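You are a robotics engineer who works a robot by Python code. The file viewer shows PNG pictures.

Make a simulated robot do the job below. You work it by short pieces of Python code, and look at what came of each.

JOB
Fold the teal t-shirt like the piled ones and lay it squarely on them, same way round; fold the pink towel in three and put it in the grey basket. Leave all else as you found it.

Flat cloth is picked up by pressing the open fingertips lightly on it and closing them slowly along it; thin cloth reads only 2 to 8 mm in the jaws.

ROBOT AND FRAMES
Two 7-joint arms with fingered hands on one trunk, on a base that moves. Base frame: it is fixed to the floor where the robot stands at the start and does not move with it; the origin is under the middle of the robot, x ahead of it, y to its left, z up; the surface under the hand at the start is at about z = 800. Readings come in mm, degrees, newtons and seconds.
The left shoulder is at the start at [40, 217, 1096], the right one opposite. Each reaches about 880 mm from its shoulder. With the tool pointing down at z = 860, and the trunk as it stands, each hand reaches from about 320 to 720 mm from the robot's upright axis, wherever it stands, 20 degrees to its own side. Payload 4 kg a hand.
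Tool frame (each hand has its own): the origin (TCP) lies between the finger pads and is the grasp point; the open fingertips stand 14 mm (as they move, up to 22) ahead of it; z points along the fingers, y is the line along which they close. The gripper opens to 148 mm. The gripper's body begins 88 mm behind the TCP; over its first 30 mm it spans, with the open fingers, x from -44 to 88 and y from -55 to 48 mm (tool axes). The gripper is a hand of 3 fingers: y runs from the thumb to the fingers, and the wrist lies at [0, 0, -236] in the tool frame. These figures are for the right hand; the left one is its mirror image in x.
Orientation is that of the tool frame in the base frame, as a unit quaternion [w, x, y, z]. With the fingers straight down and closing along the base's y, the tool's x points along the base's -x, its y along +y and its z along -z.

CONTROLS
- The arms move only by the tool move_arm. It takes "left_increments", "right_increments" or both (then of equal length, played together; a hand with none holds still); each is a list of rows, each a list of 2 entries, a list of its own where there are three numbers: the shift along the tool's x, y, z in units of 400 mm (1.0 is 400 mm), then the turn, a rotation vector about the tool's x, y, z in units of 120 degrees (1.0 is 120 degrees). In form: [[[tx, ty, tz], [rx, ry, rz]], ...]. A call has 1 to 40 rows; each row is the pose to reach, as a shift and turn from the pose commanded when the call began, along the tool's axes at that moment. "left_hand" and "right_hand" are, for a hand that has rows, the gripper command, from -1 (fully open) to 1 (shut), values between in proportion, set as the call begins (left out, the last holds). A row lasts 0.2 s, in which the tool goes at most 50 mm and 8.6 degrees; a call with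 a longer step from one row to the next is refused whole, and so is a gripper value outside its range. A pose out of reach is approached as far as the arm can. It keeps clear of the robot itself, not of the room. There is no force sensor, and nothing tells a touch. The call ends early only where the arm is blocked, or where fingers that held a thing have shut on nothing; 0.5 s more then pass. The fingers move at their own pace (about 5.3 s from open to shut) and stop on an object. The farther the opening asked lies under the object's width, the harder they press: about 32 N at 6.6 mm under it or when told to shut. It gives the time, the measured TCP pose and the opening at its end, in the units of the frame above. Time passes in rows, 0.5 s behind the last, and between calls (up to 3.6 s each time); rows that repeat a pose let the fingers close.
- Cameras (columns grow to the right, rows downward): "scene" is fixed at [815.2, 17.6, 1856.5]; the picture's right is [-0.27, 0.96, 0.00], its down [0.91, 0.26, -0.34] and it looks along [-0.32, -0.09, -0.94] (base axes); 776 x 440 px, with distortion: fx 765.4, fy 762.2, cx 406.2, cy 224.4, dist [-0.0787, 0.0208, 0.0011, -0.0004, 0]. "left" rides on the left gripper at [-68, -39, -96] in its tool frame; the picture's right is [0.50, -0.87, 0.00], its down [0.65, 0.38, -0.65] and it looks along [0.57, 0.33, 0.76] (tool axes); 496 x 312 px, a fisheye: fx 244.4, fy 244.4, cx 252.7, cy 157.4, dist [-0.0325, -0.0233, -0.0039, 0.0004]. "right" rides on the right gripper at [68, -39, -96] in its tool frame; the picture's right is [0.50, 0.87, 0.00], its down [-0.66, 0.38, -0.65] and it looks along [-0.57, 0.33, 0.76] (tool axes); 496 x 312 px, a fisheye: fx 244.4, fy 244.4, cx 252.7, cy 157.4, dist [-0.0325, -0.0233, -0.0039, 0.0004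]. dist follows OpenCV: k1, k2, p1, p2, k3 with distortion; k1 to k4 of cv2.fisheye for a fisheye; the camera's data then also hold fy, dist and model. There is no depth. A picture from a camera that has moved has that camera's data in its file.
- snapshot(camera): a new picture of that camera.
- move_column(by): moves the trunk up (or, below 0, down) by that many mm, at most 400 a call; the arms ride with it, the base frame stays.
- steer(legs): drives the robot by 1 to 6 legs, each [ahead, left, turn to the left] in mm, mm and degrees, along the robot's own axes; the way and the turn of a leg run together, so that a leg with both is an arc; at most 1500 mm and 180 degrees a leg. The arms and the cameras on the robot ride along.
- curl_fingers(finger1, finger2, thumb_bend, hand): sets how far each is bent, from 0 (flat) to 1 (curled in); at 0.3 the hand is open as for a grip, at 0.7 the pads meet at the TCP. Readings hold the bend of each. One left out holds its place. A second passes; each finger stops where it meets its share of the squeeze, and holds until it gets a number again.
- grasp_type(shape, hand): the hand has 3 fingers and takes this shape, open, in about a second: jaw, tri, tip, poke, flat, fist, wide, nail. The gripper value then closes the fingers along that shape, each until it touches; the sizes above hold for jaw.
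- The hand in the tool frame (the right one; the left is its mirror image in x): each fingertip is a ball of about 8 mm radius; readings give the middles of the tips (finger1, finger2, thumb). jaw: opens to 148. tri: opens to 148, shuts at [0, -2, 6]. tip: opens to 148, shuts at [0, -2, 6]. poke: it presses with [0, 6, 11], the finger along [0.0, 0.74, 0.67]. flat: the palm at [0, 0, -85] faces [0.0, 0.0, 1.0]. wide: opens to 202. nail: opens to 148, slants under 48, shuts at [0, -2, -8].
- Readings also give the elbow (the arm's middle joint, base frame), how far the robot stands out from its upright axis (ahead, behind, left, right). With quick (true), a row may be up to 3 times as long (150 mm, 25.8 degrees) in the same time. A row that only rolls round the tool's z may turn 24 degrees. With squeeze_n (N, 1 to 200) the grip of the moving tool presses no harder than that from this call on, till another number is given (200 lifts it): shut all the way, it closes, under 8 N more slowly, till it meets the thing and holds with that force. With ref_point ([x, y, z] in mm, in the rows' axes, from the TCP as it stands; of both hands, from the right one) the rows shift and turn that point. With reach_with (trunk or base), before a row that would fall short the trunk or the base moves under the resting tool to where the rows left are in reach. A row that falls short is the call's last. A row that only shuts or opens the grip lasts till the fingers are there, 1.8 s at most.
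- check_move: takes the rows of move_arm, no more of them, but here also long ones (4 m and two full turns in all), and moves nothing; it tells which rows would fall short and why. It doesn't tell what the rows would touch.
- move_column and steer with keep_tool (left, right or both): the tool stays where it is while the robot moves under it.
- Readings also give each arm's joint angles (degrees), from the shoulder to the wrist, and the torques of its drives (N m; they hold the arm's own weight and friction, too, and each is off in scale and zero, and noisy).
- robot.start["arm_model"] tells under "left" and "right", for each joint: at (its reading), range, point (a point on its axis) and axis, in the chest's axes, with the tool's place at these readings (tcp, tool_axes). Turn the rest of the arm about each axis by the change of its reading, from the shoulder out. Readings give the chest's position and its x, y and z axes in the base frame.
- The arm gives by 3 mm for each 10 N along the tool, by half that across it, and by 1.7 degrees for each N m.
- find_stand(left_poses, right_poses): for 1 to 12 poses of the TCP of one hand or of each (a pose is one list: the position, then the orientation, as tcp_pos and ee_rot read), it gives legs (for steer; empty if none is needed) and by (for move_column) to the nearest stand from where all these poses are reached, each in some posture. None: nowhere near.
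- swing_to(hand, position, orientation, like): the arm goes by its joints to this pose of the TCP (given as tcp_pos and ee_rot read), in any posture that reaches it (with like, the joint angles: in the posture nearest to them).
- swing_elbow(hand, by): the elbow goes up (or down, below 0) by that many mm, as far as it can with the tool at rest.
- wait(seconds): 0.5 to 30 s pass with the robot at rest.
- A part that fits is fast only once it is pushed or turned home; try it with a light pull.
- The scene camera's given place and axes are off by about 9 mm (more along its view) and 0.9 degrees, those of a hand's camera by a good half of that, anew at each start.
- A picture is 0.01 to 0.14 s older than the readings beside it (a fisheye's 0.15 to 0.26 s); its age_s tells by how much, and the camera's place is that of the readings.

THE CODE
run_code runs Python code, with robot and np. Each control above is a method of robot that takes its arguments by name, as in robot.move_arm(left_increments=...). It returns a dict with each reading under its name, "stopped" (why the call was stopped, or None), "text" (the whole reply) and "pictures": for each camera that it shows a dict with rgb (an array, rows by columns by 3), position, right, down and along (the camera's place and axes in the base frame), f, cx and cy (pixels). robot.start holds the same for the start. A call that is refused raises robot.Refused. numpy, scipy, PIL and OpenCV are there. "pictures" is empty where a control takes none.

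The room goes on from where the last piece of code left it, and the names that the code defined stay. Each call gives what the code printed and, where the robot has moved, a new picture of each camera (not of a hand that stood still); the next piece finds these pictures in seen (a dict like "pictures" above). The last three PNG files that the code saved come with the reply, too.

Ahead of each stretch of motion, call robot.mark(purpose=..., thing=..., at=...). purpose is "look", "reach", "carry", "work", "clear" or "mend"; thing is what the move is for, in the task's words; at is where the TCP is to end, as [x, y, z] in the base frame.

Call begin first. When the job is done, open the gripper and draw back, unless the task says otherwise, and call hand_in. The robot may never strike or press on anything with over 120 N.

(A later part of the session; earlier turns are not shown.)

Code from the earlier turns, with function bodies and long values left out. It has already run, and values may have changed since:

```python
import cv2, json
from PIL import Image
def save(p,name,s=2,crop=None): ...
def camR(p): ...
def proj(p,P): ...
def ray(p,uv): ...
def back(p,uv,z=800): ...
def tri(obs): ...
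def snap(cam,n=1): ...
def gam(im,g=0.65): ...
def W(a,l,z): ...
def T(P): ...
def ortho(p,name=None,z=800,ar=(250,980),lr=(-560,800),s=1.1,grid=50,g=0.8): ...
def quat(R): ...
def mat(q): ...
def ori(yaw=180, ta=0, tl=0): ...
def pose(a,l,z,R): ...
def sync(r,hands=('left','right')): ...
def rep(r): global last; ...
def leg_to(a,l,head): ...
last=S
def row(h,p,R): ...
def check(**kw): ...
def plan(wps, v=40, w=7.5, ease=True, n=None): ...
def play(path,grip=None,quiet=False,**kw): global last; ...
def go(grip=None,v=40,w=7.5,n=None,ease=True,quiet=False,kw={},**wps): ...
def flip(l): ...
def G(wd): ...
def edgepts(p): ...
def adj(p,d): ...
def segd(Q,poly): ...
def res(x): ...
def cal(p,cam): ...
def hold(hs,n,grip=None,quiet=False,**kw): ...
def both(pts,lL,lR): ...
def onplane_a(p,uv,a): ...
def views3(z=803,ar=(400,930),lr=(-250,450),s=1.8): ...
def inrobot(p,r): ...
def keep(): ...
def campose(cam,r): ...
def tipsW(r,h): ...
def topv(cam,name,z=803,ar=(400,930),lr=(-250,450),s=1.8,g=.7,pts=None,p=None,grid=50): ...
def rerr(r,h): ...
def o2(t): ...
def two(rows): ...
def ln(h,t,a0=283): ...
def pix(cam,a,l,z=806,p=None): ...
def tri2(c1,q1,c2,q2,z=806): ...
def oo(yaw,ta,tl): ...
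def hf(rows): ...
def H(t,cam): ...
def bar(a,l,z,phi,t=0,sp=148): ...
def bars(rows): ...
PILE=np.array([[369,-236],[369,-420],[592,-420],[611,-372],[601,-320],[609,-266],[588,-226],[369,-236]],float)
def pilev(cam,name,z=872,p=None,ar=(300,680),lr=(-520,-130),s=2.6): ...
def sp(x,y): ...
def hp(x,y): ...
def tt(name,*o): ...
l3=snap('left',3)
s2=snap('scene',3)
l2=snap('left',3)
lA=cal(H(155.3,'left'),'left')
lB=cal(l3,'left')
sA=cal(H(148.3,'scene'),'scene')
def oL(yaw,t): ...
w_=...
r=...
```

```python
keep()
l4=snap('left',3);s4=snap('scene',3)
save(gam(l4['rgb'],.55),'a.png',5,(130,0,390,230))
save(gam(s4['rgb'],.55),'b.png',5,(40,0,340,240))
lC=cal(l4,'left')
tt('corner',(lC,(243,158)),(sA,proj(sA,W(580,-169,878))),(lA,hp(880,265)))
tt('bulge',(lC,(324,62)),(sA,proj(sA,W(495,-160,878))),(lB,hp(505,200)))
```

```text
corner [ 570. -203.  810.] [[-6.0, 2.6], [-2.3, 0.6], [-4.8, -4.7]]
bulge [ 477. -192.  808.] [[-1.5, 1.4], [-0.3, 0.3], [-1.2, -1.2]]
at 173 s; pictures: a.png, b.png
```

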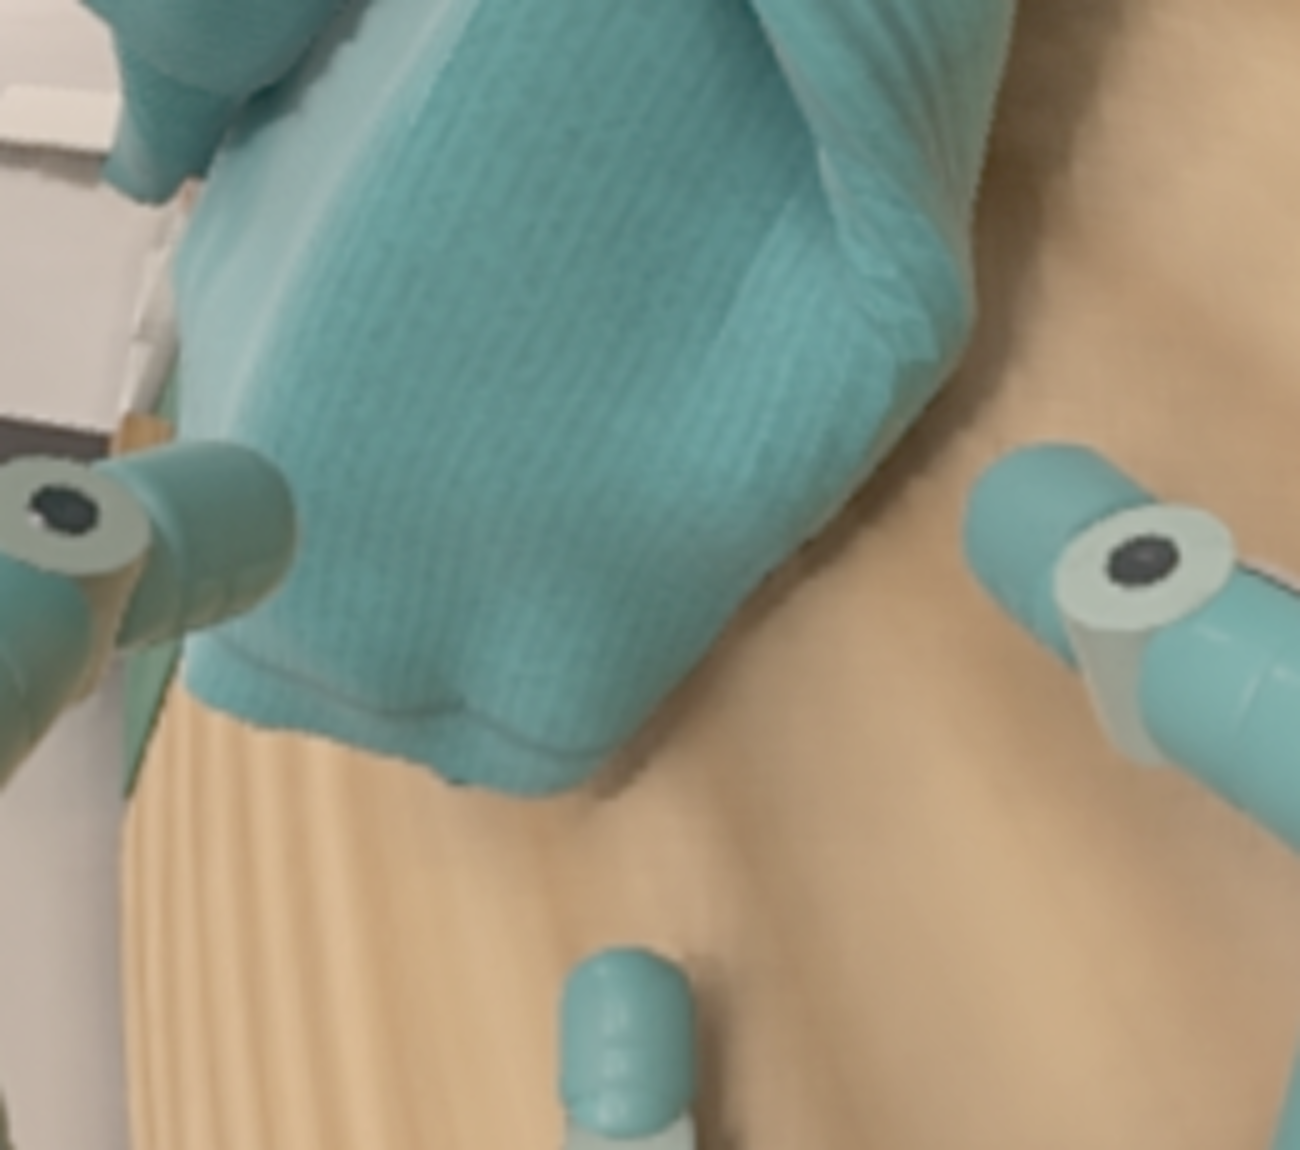

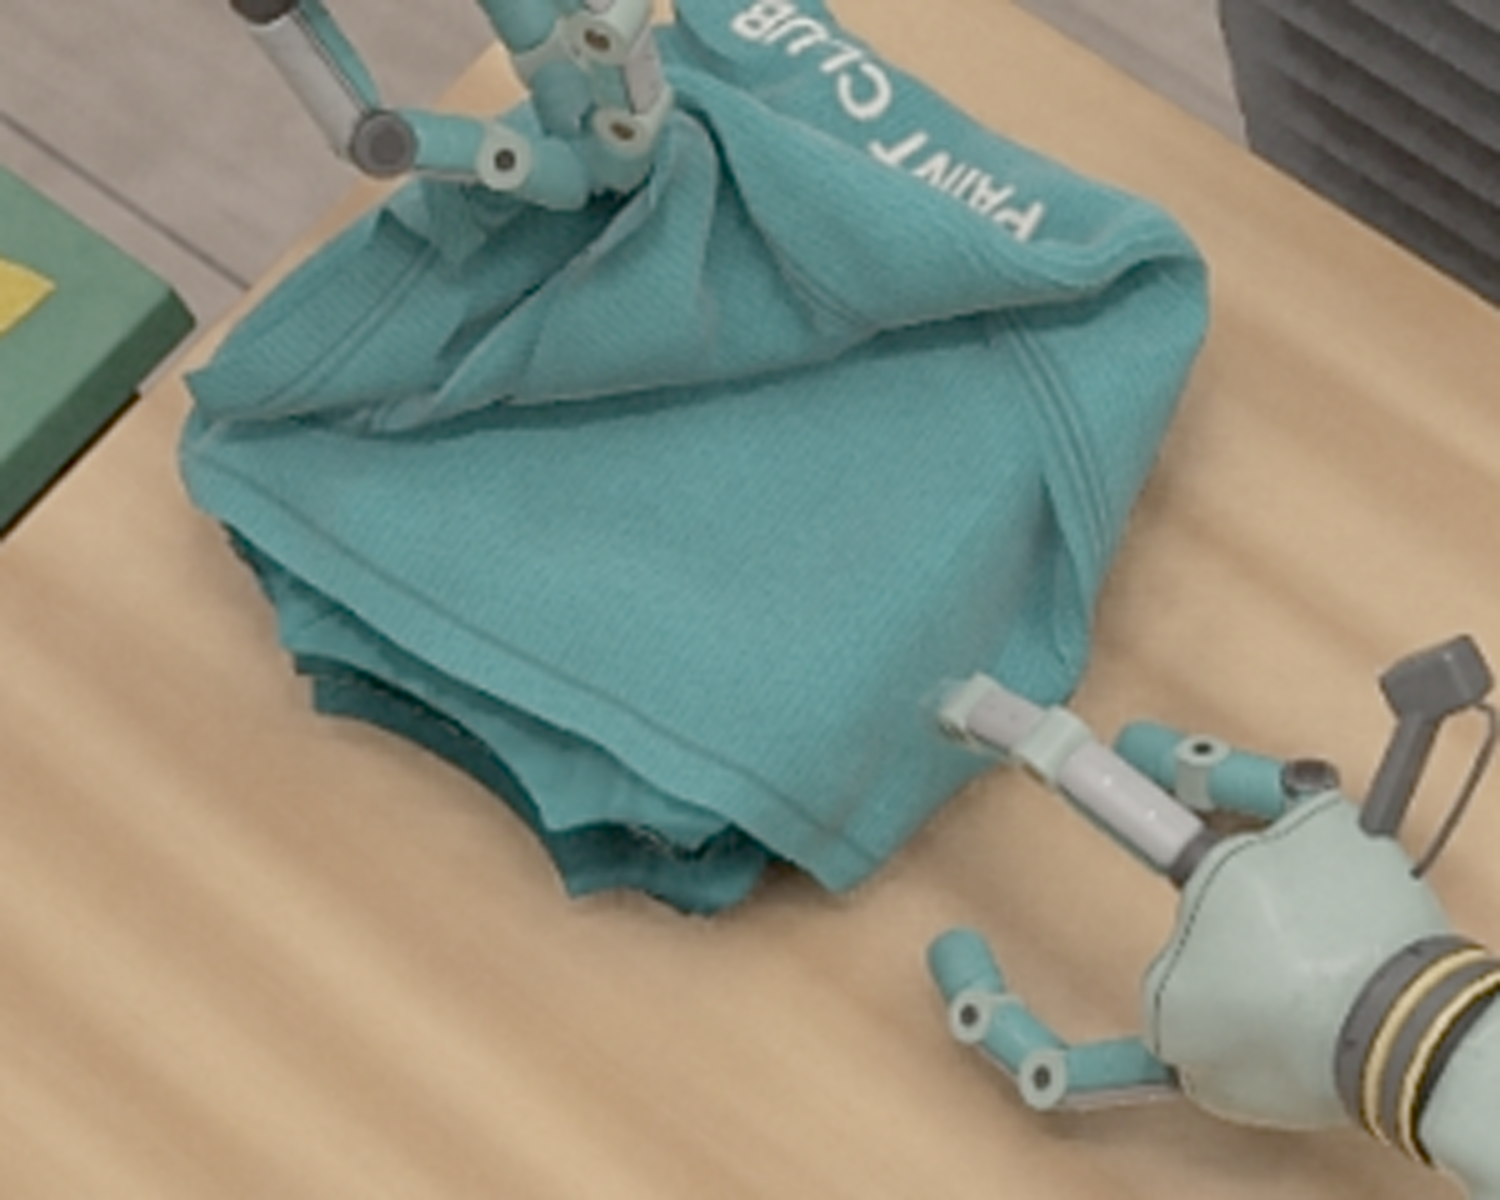

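```python
Rf=oL(330,78)
w_=dict(left=[(440,-160,846,Rf),(372,-168,846,Rf),(370,-209,846,Rf),(425,-210,858,Rf),(475,-210,880,Rf),(512,-211,898,Rf)])
r=check(**w_)
if r['text'].startswith('every'):
    r=go(left=w_['left'][:3],v=[28,24,12],grip={'left':G(100)})
```

```text
every row is in reach
left fingertips at the last pose, as now bent (base frame): [[409.0, -382.0, 942.0], [452.0, -382.0, 873.0], [375.0, -355.0, 873.0]]
t 175.4 stopped None base [-104.2, -257.5, -19.2] chest z 1095.0
  left [ 370.  -209.3  845.9] err [-0.  -0.3 -0.1] 0.4 w 98.7 bend [0.43, 0.43, 0.44] tips [[370.0, -227.0, 901.0], [420.0, -209.0, 816.0], [319.0, -209.0, 816.0]]
     j [28.5, 50.8, -45.8, 115.0, -71.5, 53.3, 156.0] tq [11.81, 3.5, 5.24, 2.78, 0.59, -0.11, 0.23] elb [162. 210. 889.]
  right [ 475.  -341.6  965.9] err [-0.   0.4 -0.1] 0.1 w 4.5 bend [0.69, 0.68, 0.7] tips [[468.0, -348.0, 958.0], [471.0, -330.0, 965.0], [482.0, -340.0, 961.0]]
     j [90.8, 35.2, -74.9, 102.7, -107.0, 98.1, 43.9] tq [24.9, 0.87, 7.63, -1.4, 0.12, -0.21, -0.21] elb [ 343. -679. 1108.]
at 176 s; pictures: scene, left
```

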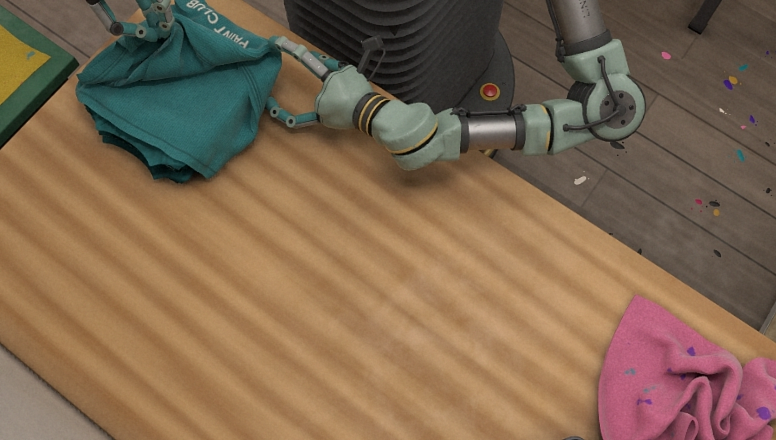

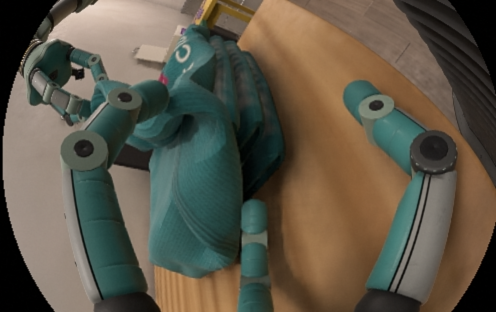

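```python
keep()
save(gam(seen['left']['rgb'],.5),'a.png',5,(110,40,360,300))
save(gam(seen['scene']['rgb'],.5),'b.png',6,(180,10,380,190))
```

```text
at 176 s; pictures: a.png, b.png
```

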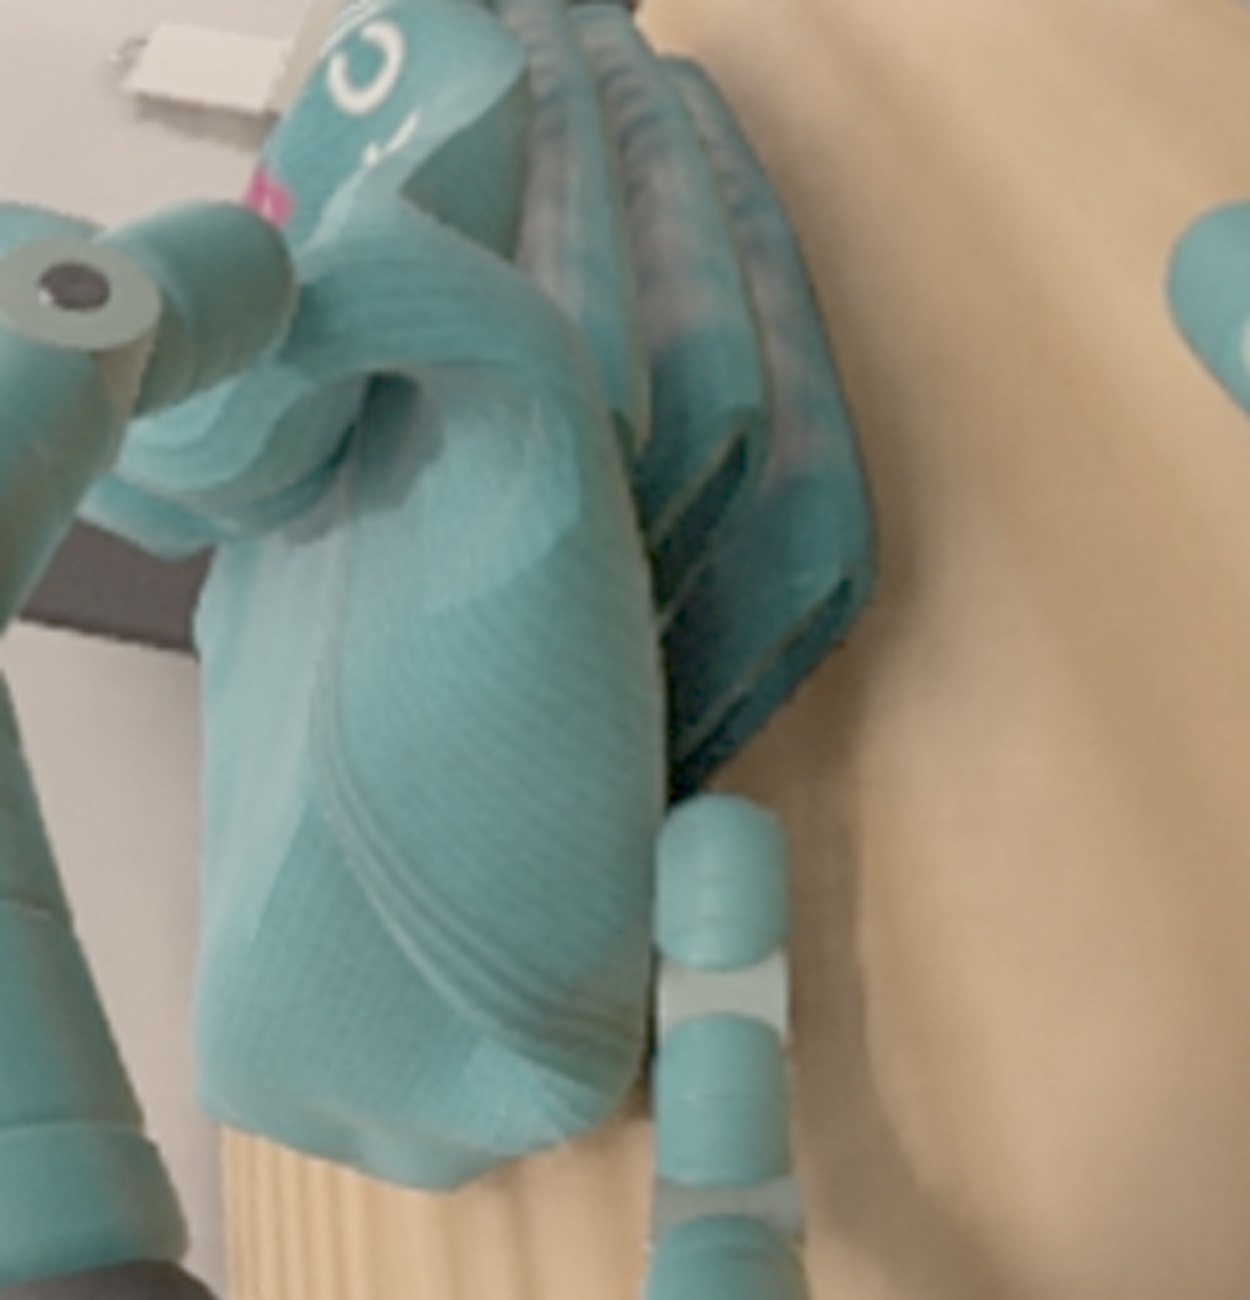

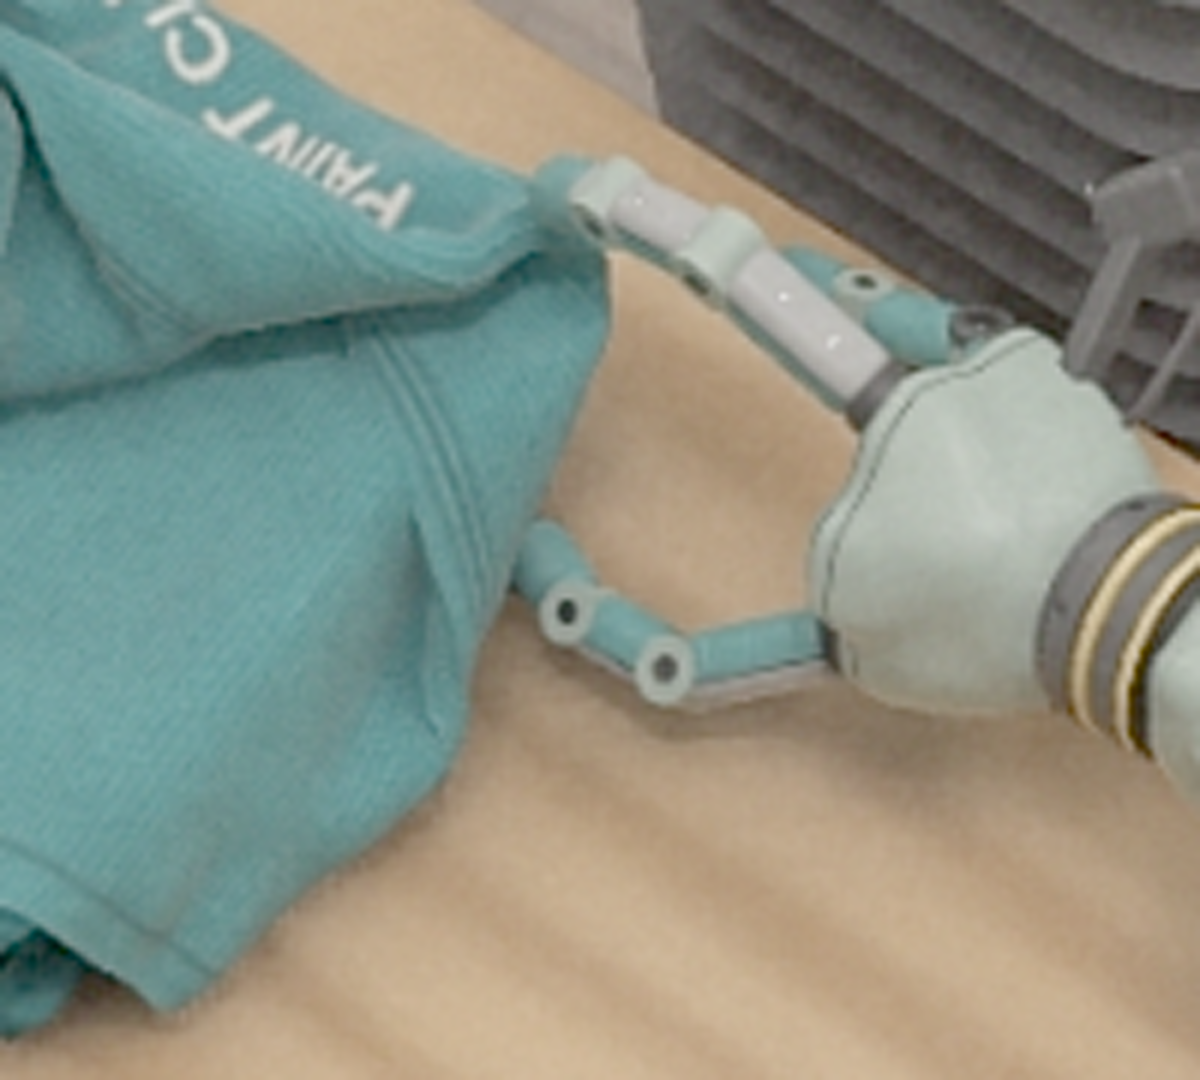

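```python
r=go(left=[(385,-212,851,Rf),(425,-212,864,Rf),(475,-212,884,Rf),(508,-212,899,Rf)],v=13)
```

```text
t 179.7 stopped None base [-104.2, -257.5, -19.2] chest z 1095.0
  left [ 508.6 -211.   898.5] err [ 0.6  1.  -0.5] 0.4 w 98.7 bend [0.43, 0.43, 0.44] tips [[509.0, -229.0, 954.0], [559.0, -211.0, 869.0], [458.0, -210.0, 869.0]]
     j [49.5, 39.5, -49.1, 88.4, -70.6, 69.6, 150.2] tq [17.52, 1.63, 5.44, 1.68, 1.0, -0.07, 0.08] elb [263. 156. 918.]
  right [ 475.2 -341.8  965.8] err [ 0.2  0.2 -0.2] 0.1 w 4.5 bend [0.69, 0.68, 0.7] tips [[468.0, -348.0, 958.0], [471.0, -330.0, 965.0], [482.0, -340.0, 961.0]]
     j [90.8, 35.2, -74.9, 102.8, -107.0, 98.1, 44.0] tq [25.57, 1.1, 7.81, -1.47, 0.17, -0.18, -0.22] elb [ 343. -679. 1108.]
at 180 s; pictures: scene, left
```

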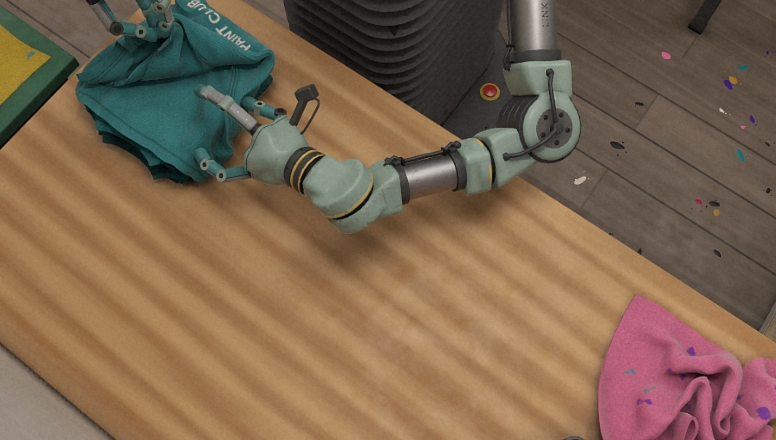

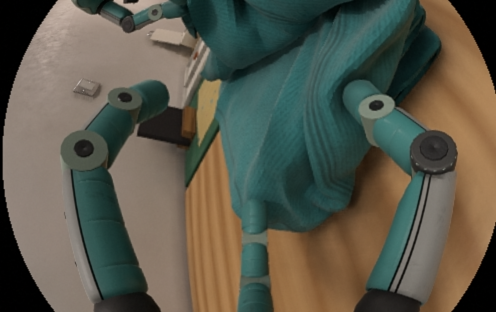

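```python
keep()
l4=snap('left',3);s4=snap('scene',3)
save(gam(l4['rgb'],.5),'a.png',4.5,(170,0,460,260))
save(gam(s4['rgb'],.5),'b.png',6,(100,10,330,200))
```

```text
at 187 s; pictures: a.png, b.png
```

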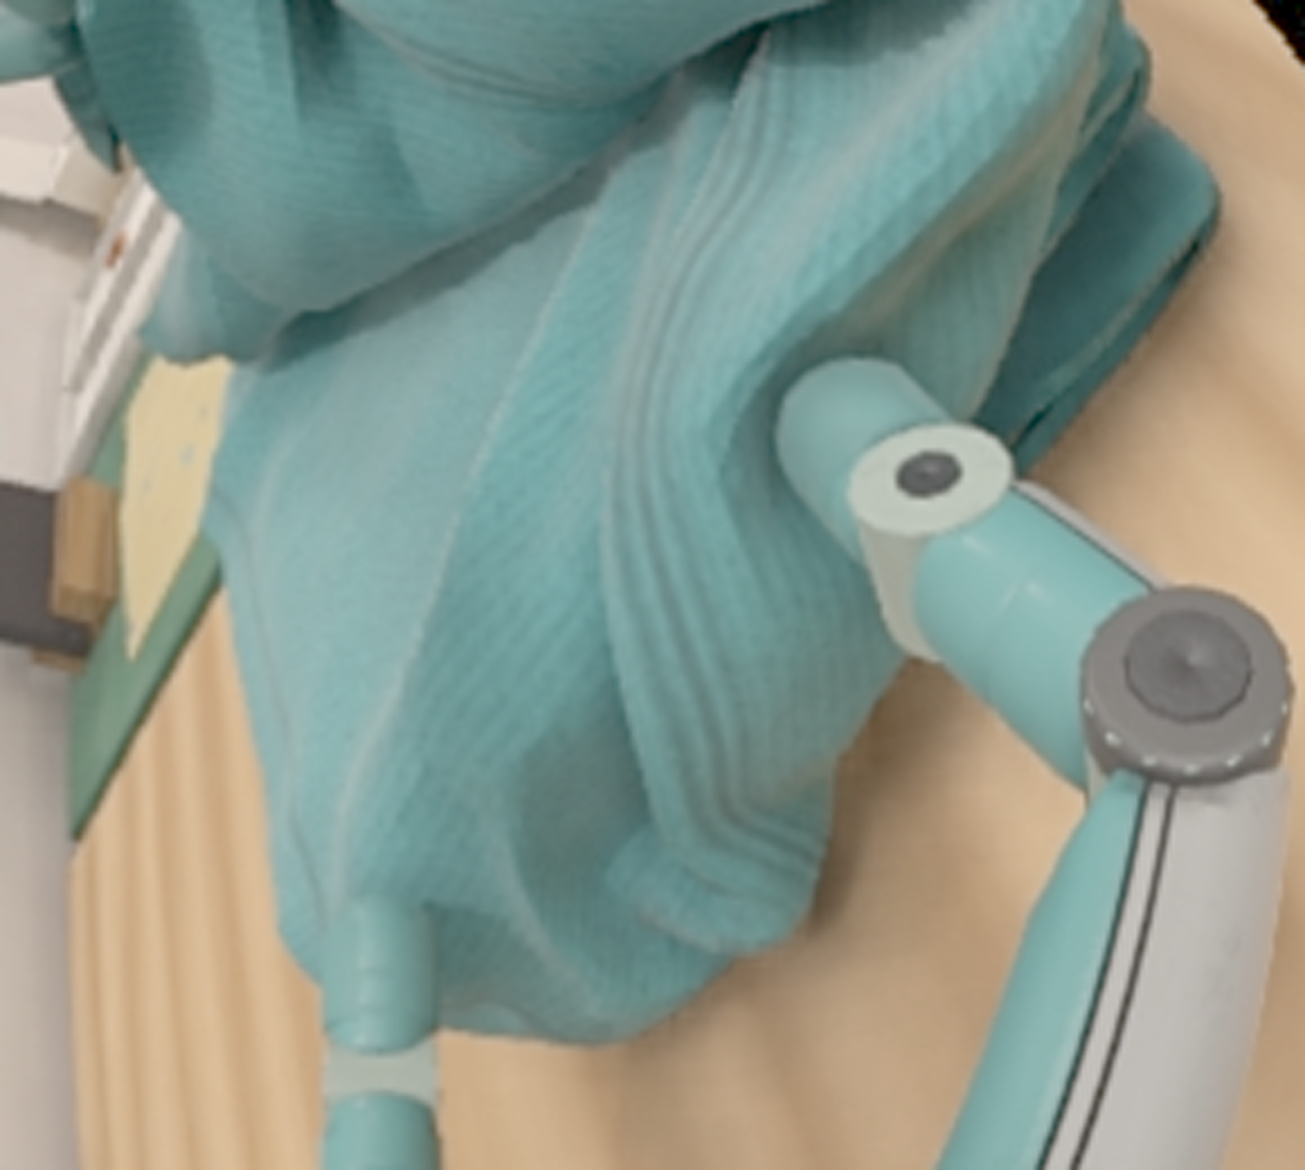

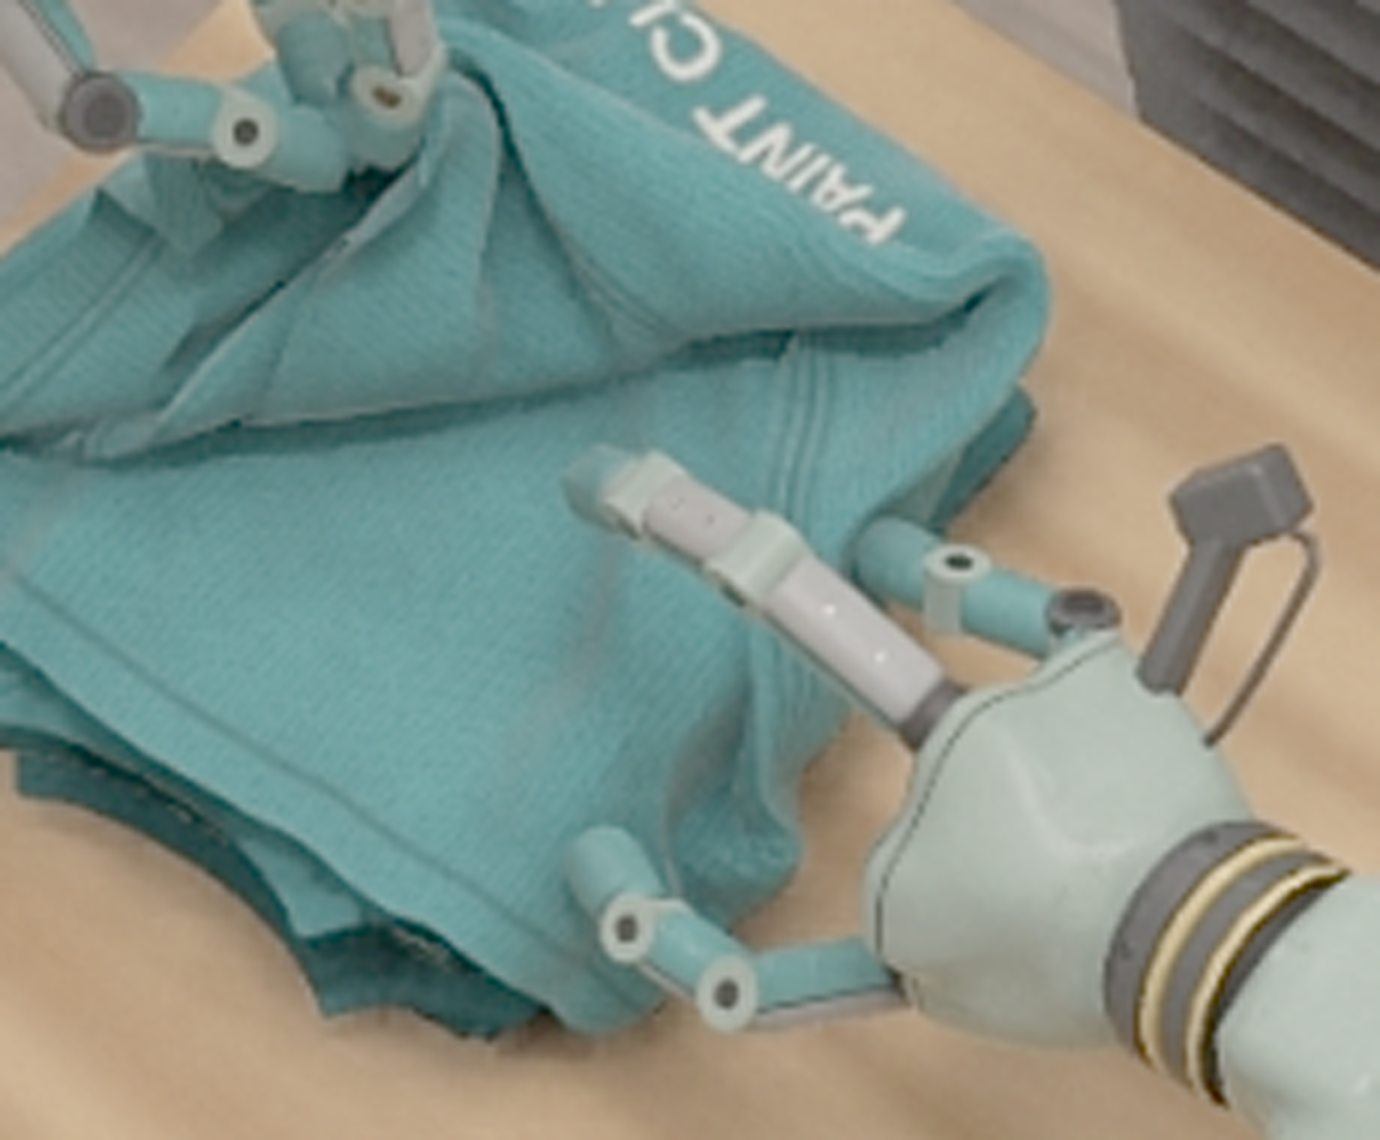

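```python
lC=cal(l4,'left');sC=cal(s4,'scene')
def lp(x,y): return (170+(x+.5)/4.5-.5,(y+.5)/4.5-.5)
def sp2(x,y): return (100+(x+.5)/6-.5,10+(y+.5)/6-.5)
tt('tip',(lC,lp(780,930)),(sC,sp2(790,865)))
tt('seam bend',(lC,lp(720,810)),(sC,sp2(770,780)))
tt('inner curl',(lC,lp(610,885)),(sC,sp2(690,840)))
tt('hem corner',(lC,lp(590,1040)),(sC,sp2(600,1030)))
tt('seam top',(lC,lp(765,40)),(sC,sp2(790,345)))
def epi(p1,uv,p2,zs=(810,830,850,870,890)): return [(z,T(back(p1,[uv],z)).round(0).tolist(),proj(p2,back(p1,[uv],z)).round(0).tolist()) for z in zs]
im=cv2.resize(gam(l4['rgb'],.5),None,fx=3,fy=3,interpolation=cv2.INTER_CUBIC)
for k,uv in enumerate([sp2(800,860),sp2(760,780),sp2(750,630),sp2(600,1030),sp2(670,850),sp2(850,720)]):
    for z,X,q in epi(sC,uv,lC):
        cv2.circle(im,(int(q[0]*3+1),int(q[1]*3+1)),3,(255,0,0),-1);cv2.putText(im,'%d:%d'%(k,z-800),(int(q[0]*3+4),int(q[1]*3)),0,.4,(255,255,0),1)
    print(k,epi(sC,uv,lC))
Image.fromarray(im[:850,500:1400]).save('a.png')
```

```text
tip [ 521. -196.  824.] [[0.6, 0.9], [-0.4, -0.4]]
seam bend [ 511. -206.  843.] [[0.7, 1.4], [-0.4, -0.6]]
inner curl [ 534. -211.  842.] [[0.3, 0.6], [-0.2, -0.3]]
hem corner [ 579. -212.  808.] [[0.2, 0.4], [-0.2, -0.2]]
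seam top [ 426. -263.  873.] [[-0.1, 0.5], [0.1, -0.3]]
0 [(810, [516.0, -201.0, 810.0], [358.0, 199.0]), (830, [520.0, -191.0, 830.0], [342.0, 212.0]), (850, [525.0, -182.0, 850.0], [320.0, 227.0]), (870, [530.0, -172.0, 870.0], [293.0, 245.0]), (890, [534.0, -163.0, 890.0], [259.0, 266.0])]
1 [(810, [505.0, -223.0, 810.0], [356.0, 165.0]), (830, [510.0, -213.0, 830.0], [340.0, 175.0]), (850, [514.0, -203.0, 850.0], [320.0, 186.0]), (870, [519.0, -194.0, 870.0], [294.0, 200.0]), (890, [524.0, -184.0, 890.0], [261.0, 217.0])]
2 [(810, [474.0, -253.0, 810.0], [364.0, 110.0]), (830, [480.0, -242.0, 830.0], [350.0, 114.0]), (850, [485.0, -232.0, 850.0], [333.0, 120.0]), (870, [491.0, -221.0, 870.0], [310.0, 127.0]), (890, [496.0, -211.0, 890.0], [280.0, 136.0])]
3 [(810, [579.0, -211.0, 810.0], [300.0, 232.0]), (830, [583.0, -201.0, 830.0], [282.0, 243.0]), (850, [586.0, -192.0, 850.0], [261.0, 256.0]), (870, [589.0, -182.0, 870.0], [237.0, 269.0]), (890, [593.0, -173.0, 890.0], [210.0, 282.0])]
4 [(810, [532.0, -229.0, 810.0], [329.0, 183.0]), (830, [537.0, -219.0, 830.0], [312.0, 193.0]), (850, [541.0, -209.0, 850.0], [291.0, 204.0]), (870, [545.0, -199.0, 870.0], [266.0, 217.0]), (890, [550.0, -189.0, 890.0], [235.0, 233.0])]
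5 [(810, [479.0, -216.0, 810.0], [385.0, 148.0]), (830, [484.0, -206.0, 830.0], [372.0, 157.0]), (850, [490.0, -196.0, 850.0], [354.0, 168.0]), (870, [495.0, -186.0, 870.0], [330.0, 182.0]), (890, [500.0, -177.0, 890.0], [296.0, 201.0])]
at 187 s; pictures: a.png
```

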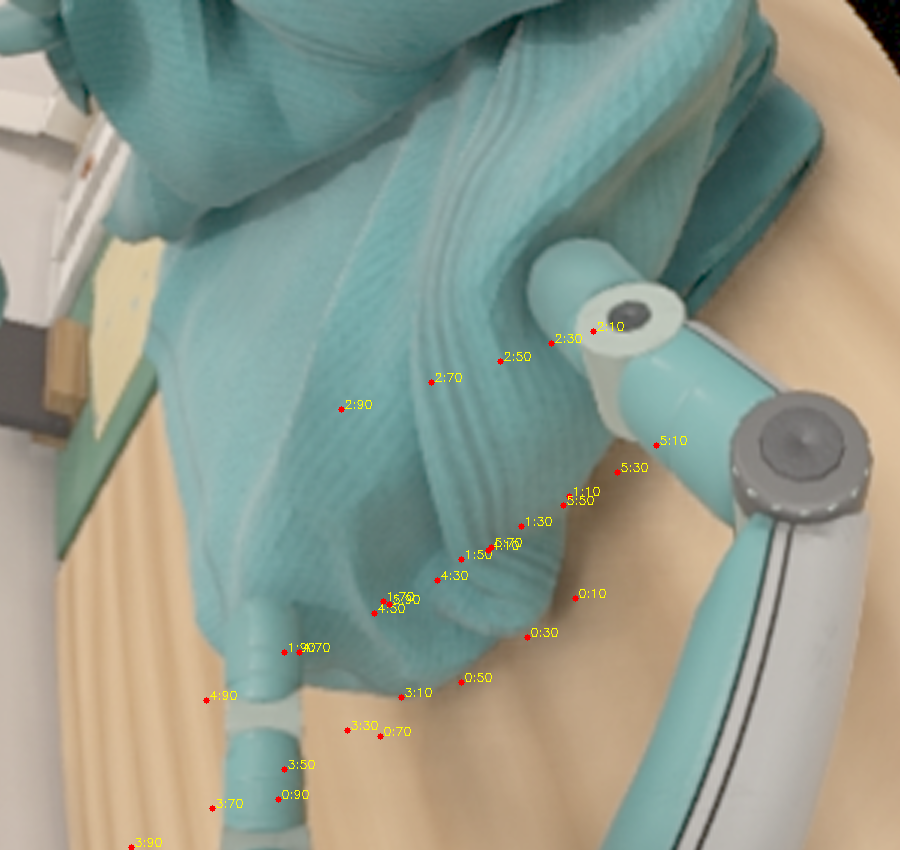

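```python
Rf=oL(330,76)
r=go(left=[(510,-180,890,Rf),(515,-168,855,Rf),(515,-178,839,Rf),(515,-204,838,Rf)],v=[12,12,10,8],grip={'left':G(50)})
```

```text
t 192.1 stopped None base [-104.2, -257.5, -19.2] chest z 1095.0
  left [ 515.5 -203.9  837.7] err [ 0.5  0.1 -0.3] 0.2 w 49.7 bend [0.57, 0.57, 0.57] tips [[515.0, -217.0, 867.0], [544.0, -205.0, 820.0], [487.0, -206.0, 820.0]]
     j [47.1, 37.8, -51.6, 81.0, -70.9, 71.6, 140.8] tq [17.22, 1.25, 5.64, 2.97, 0.87, -0.03, 0.15] elb [260. 146. 903.]
  right [ 475.2 -341.8  965.8] err [ 0.2  0.2 -0.2] 0.1 w 4.5 bend [0.69, 0.68, 0.7] tips [[468.0, -348.0, 958.0], [471.0, -330.0, 965.0], [482.0, -340.0, 961.0]]
     j [90.8, 35.2, -74.9, 102.8, -107.0, 98.1, 44.0] tq [25.38, 0.79, 7.67, -1.68, 0.18, -0.13, -0.16] elb [ 343. -679. 1108.]
at 192 s; pictures: scene, left
```

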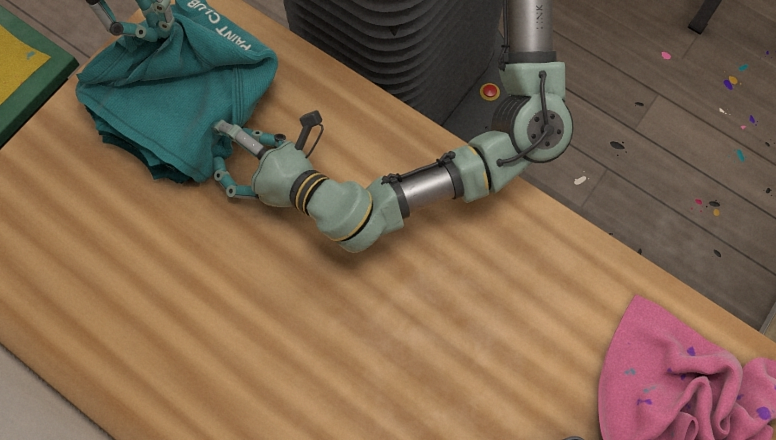

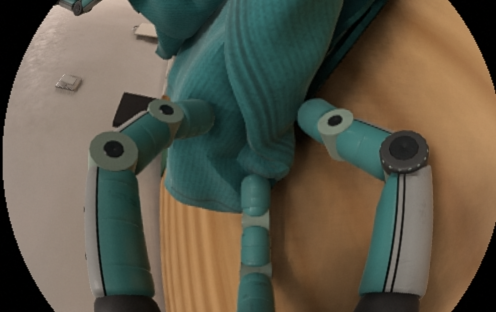

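```python
keep()
r=hold(['left'],2,grip=1)
r=go(left=[(518,-192,865,oL(330,72)),(524,-205,900,oL(330,64)),(530,-232,915,oL(330,56))],v=14)
```

```text
t 199.4 stopped None base [-104.2, -257.5, -19.2] chest z 1095.0
  left [ 515.2 -203.9  837.8] err [ 0.2  0.1 -0.2] 0.2 w 0.0 bend [0.68, 0.69, 0.7] tips [[517.0, -214.0, 846.0], [524.0, -210.0, 833.0], [510.0, -210.0, 833.0]]
     j [47.1, 37.8, -51.6, 81.0, -70.8, 71.6, 140.8] tq [16.82, 1.74, 5.22, 2.69, 0.76, -0.15, 0.14] elb [260. 146. 903.]
  right [ 475.1 -341.8  965.8] err [ 0.1  0.2 -0.2] 0.1 w 4.5 bend [0.69, 0.68, 0.7] tips [[468.0, -348.0, 958.0], [471.0, -330.0, 965.0], [482.0, -340.0, 961.0]]
     j [90.8, 35.2, -74.9, 102.8, -107.0, 98.1, 44.0] tq [25.61, 0.16, 7.78, -1.94, 0.17, -0.15, -0.24] elb [ 343. -679. 1108.]
t 202.1 stopped None base [-104.2, -257.5, -19.2] chest z 1094.5
  left [ 530.8 -232.   914.4] err [ 0.8  0.  -0.6] 0.2 w 0.0 bend [0.68, 0.69, 0.7] tips [[532.0, -244.0, 918.0], [539.0, -236.0, 907.0], [525.0, -236.0, 908.0]]
     j [67.9, 36.8, -61.6, 89.5, -89.1, 75.1, 169.9] tq [19.78, 0.22, 6.32, 1.17, 0.53, -0.25, 0.13] elb [317. 139. 993.]
  right [ 475.2 -342.1  965.7] err [ 0.2 -0.1 -0.3] 0.1 w 4.5 bend [0.69, 0.68, 0.7] tips [[468.0, -348.0, 958.0], [471.0, -330.0, 965.0], [482.0, -341.0, 961.0]]
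     j [90.9, 35.2, -74.9, 102.9, -107.0, 98.1, 44.0] tq [25.48, 1.13, 7.61, -1.44, 0.15, -0.15, -0.23] elb [ 343. -679. 1108.]
at 202 s; pictures: scene, left
```

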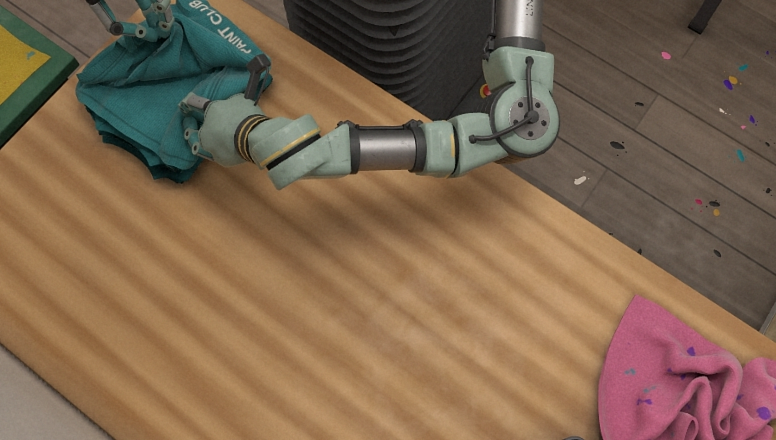

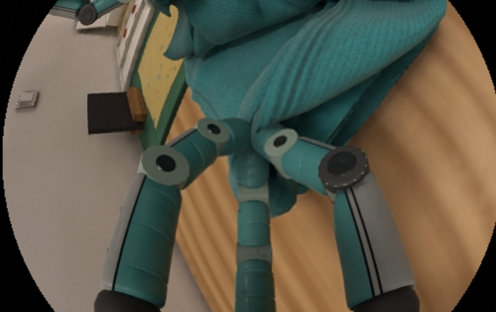

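```python
keep()
r=go(left=[(534,-260,910,oL(320,54)),(538,-282,892,oL(315,52))],v=12)
```

```text
t 204.8 stopped None base [-104.2, -257.5, -19.2] chest z 1094.5
  left [ 538.1 -280.7  891.9] err [ 0.1  1.3 -0.1] 0.3 w 0.0 bend [0.68, 0.69, 0.7] tips [[537.0, -293.0, 895.0], [547.0, -286.0, 887.0], [534.0, -284.0, 884.0]]
     j [69.6, 30.1, -65.8, 87.0, -94.6, 72.6, 160.5] tq [19.45, 0.02, 6.52, 1.61, 0.49, -0.34, 0.1] elb [339. 101. 992.]
  right [ 475.1 -342.2  965.8] err [ 0.1 -0.2 -0.2] 0.1 w 4.5 bend [0.69, 0.68, 0.7] tips [[468.0, -348.0, 958.0], [471.0, -331.0, 965.0], [482.0, -341.0, 961.0]]
     j [90.9, 35.3, -74.8, 102.9, -107.0, 98.1, 44.0] tq [25.32, 0.44, 7.8, -1.81, 0.17, -0.16, -0.19] elb [ 343. -679. 1108.]
at 205 s; pictures: scene, left
```

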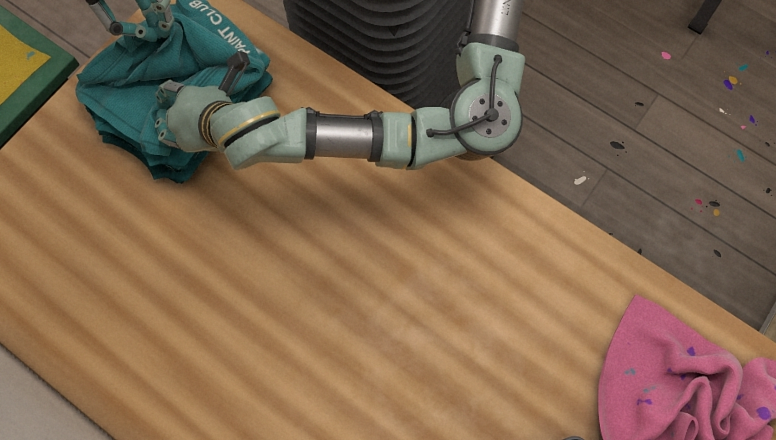

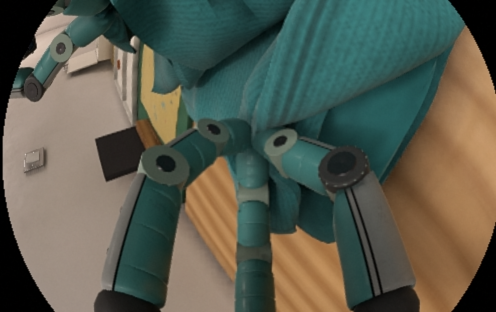

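```python
keep()
save(gam(seen['left']['rgb'],.5),'a.png',3.5,(90,0,470,280))
save(gam(seen['scene']['rgb'],.5),'b.png',6,(70,10,300,200))
```

```text
at 205 s; pictures: a.png, b.png
```

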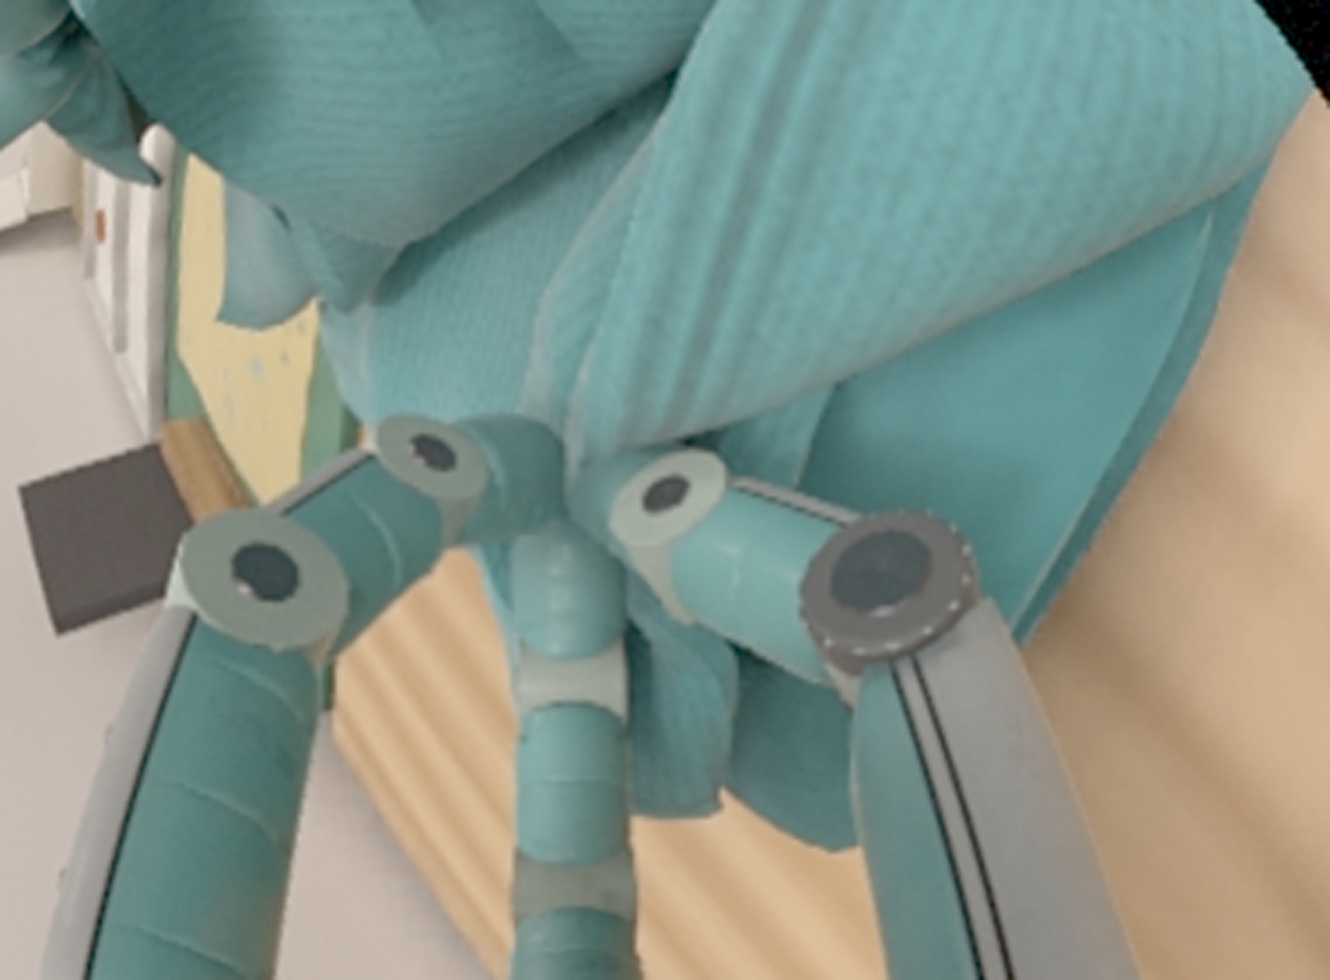

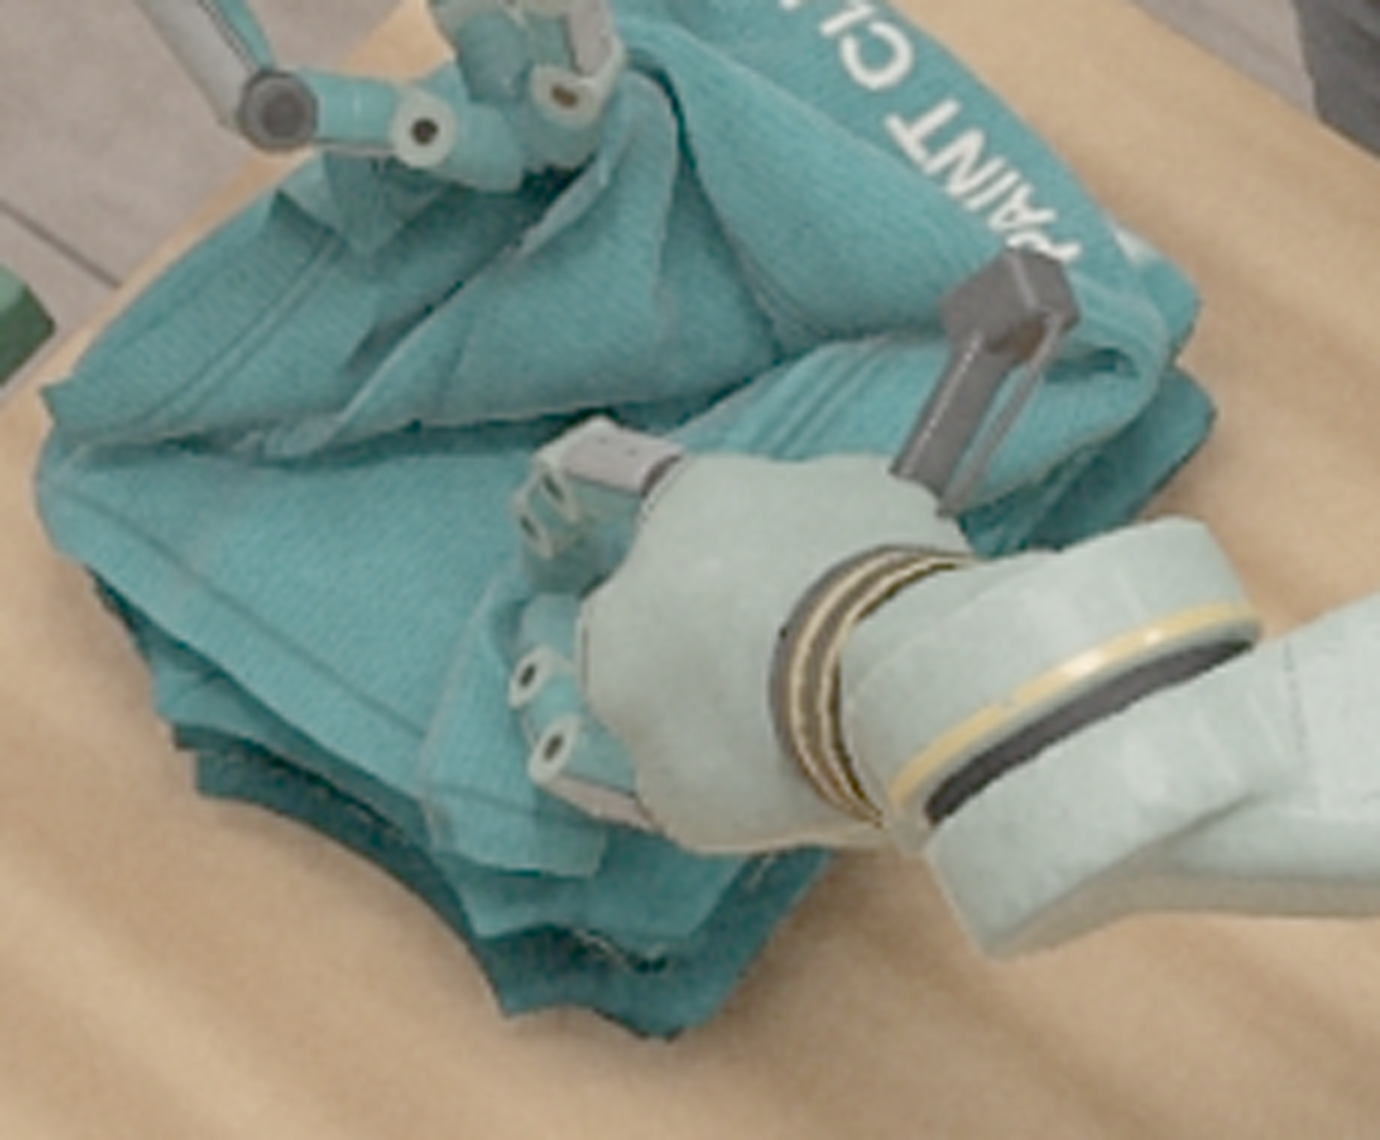

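```python
import inspect
ps=snap('scene',4); pl=snap('left',3); pr=snap('right',3)
rep(last)
print(PILE)
print(proj(cal(ps,'scene'),W(490,-324,870)))
save(gam(ps['rgb'],.7),'s.png',4,crop=(20,60,300,300))
save(gam(pl['rgb'],.7),'l.png',2.2)
save(gam(pr['rgb'],.7),'r.png',2.2)
```

```text
t 204.8 stopped None base [-104.2, -257.5, -19.2] chest z 1094.5
  left [ 538.1 -280.7  891.9] err [ 0.1  1.3 -0.1] 0.3 w 0.0 bend [0.68, 0.69, 0.7] tips [[537.0, -293.0, 895.0], [547.0, -286.0, 887.0], [534.0, -284.0, 884.0]]
     j [69.6, 30.1, -65.8, 87.0, -94.6, 72.6, 160.5] tq [19.45, 0.02, 6.52, 1.61, 0.49, -0.34, 0.1] elb [339. 101. 992.]
  right [ 475.1 -342.2  965.8] err [ 0.1 -0.2 -0.2] 0.1 w 4.5 bend [0.69, 0.68, 0.7] tips [[468.0, -348.0, 958.0], [471.0, -331.0, 965.0], [482.0, -341.0, 961.0]]
     j [90.9, 35.3, -74.8, 102.9, -107.0, 98.1, 44.0] tq [25.32, 0.44, 7.8, -1.81, 0.17, -0.16, -0.19] elb [ 343. -679. 1108.]
[[ 369. -236.]
 [ 369. -420.]
 [ 592. -420.]
 [ 611. -372.]
 [ 601. -320.]
 [ 609. -266.]
 [ 588. -226.]
 [ 369. -236.]]
[171.41460737  77.88245029]
at 205 s; pictures: s.png, l.png, r.png
```

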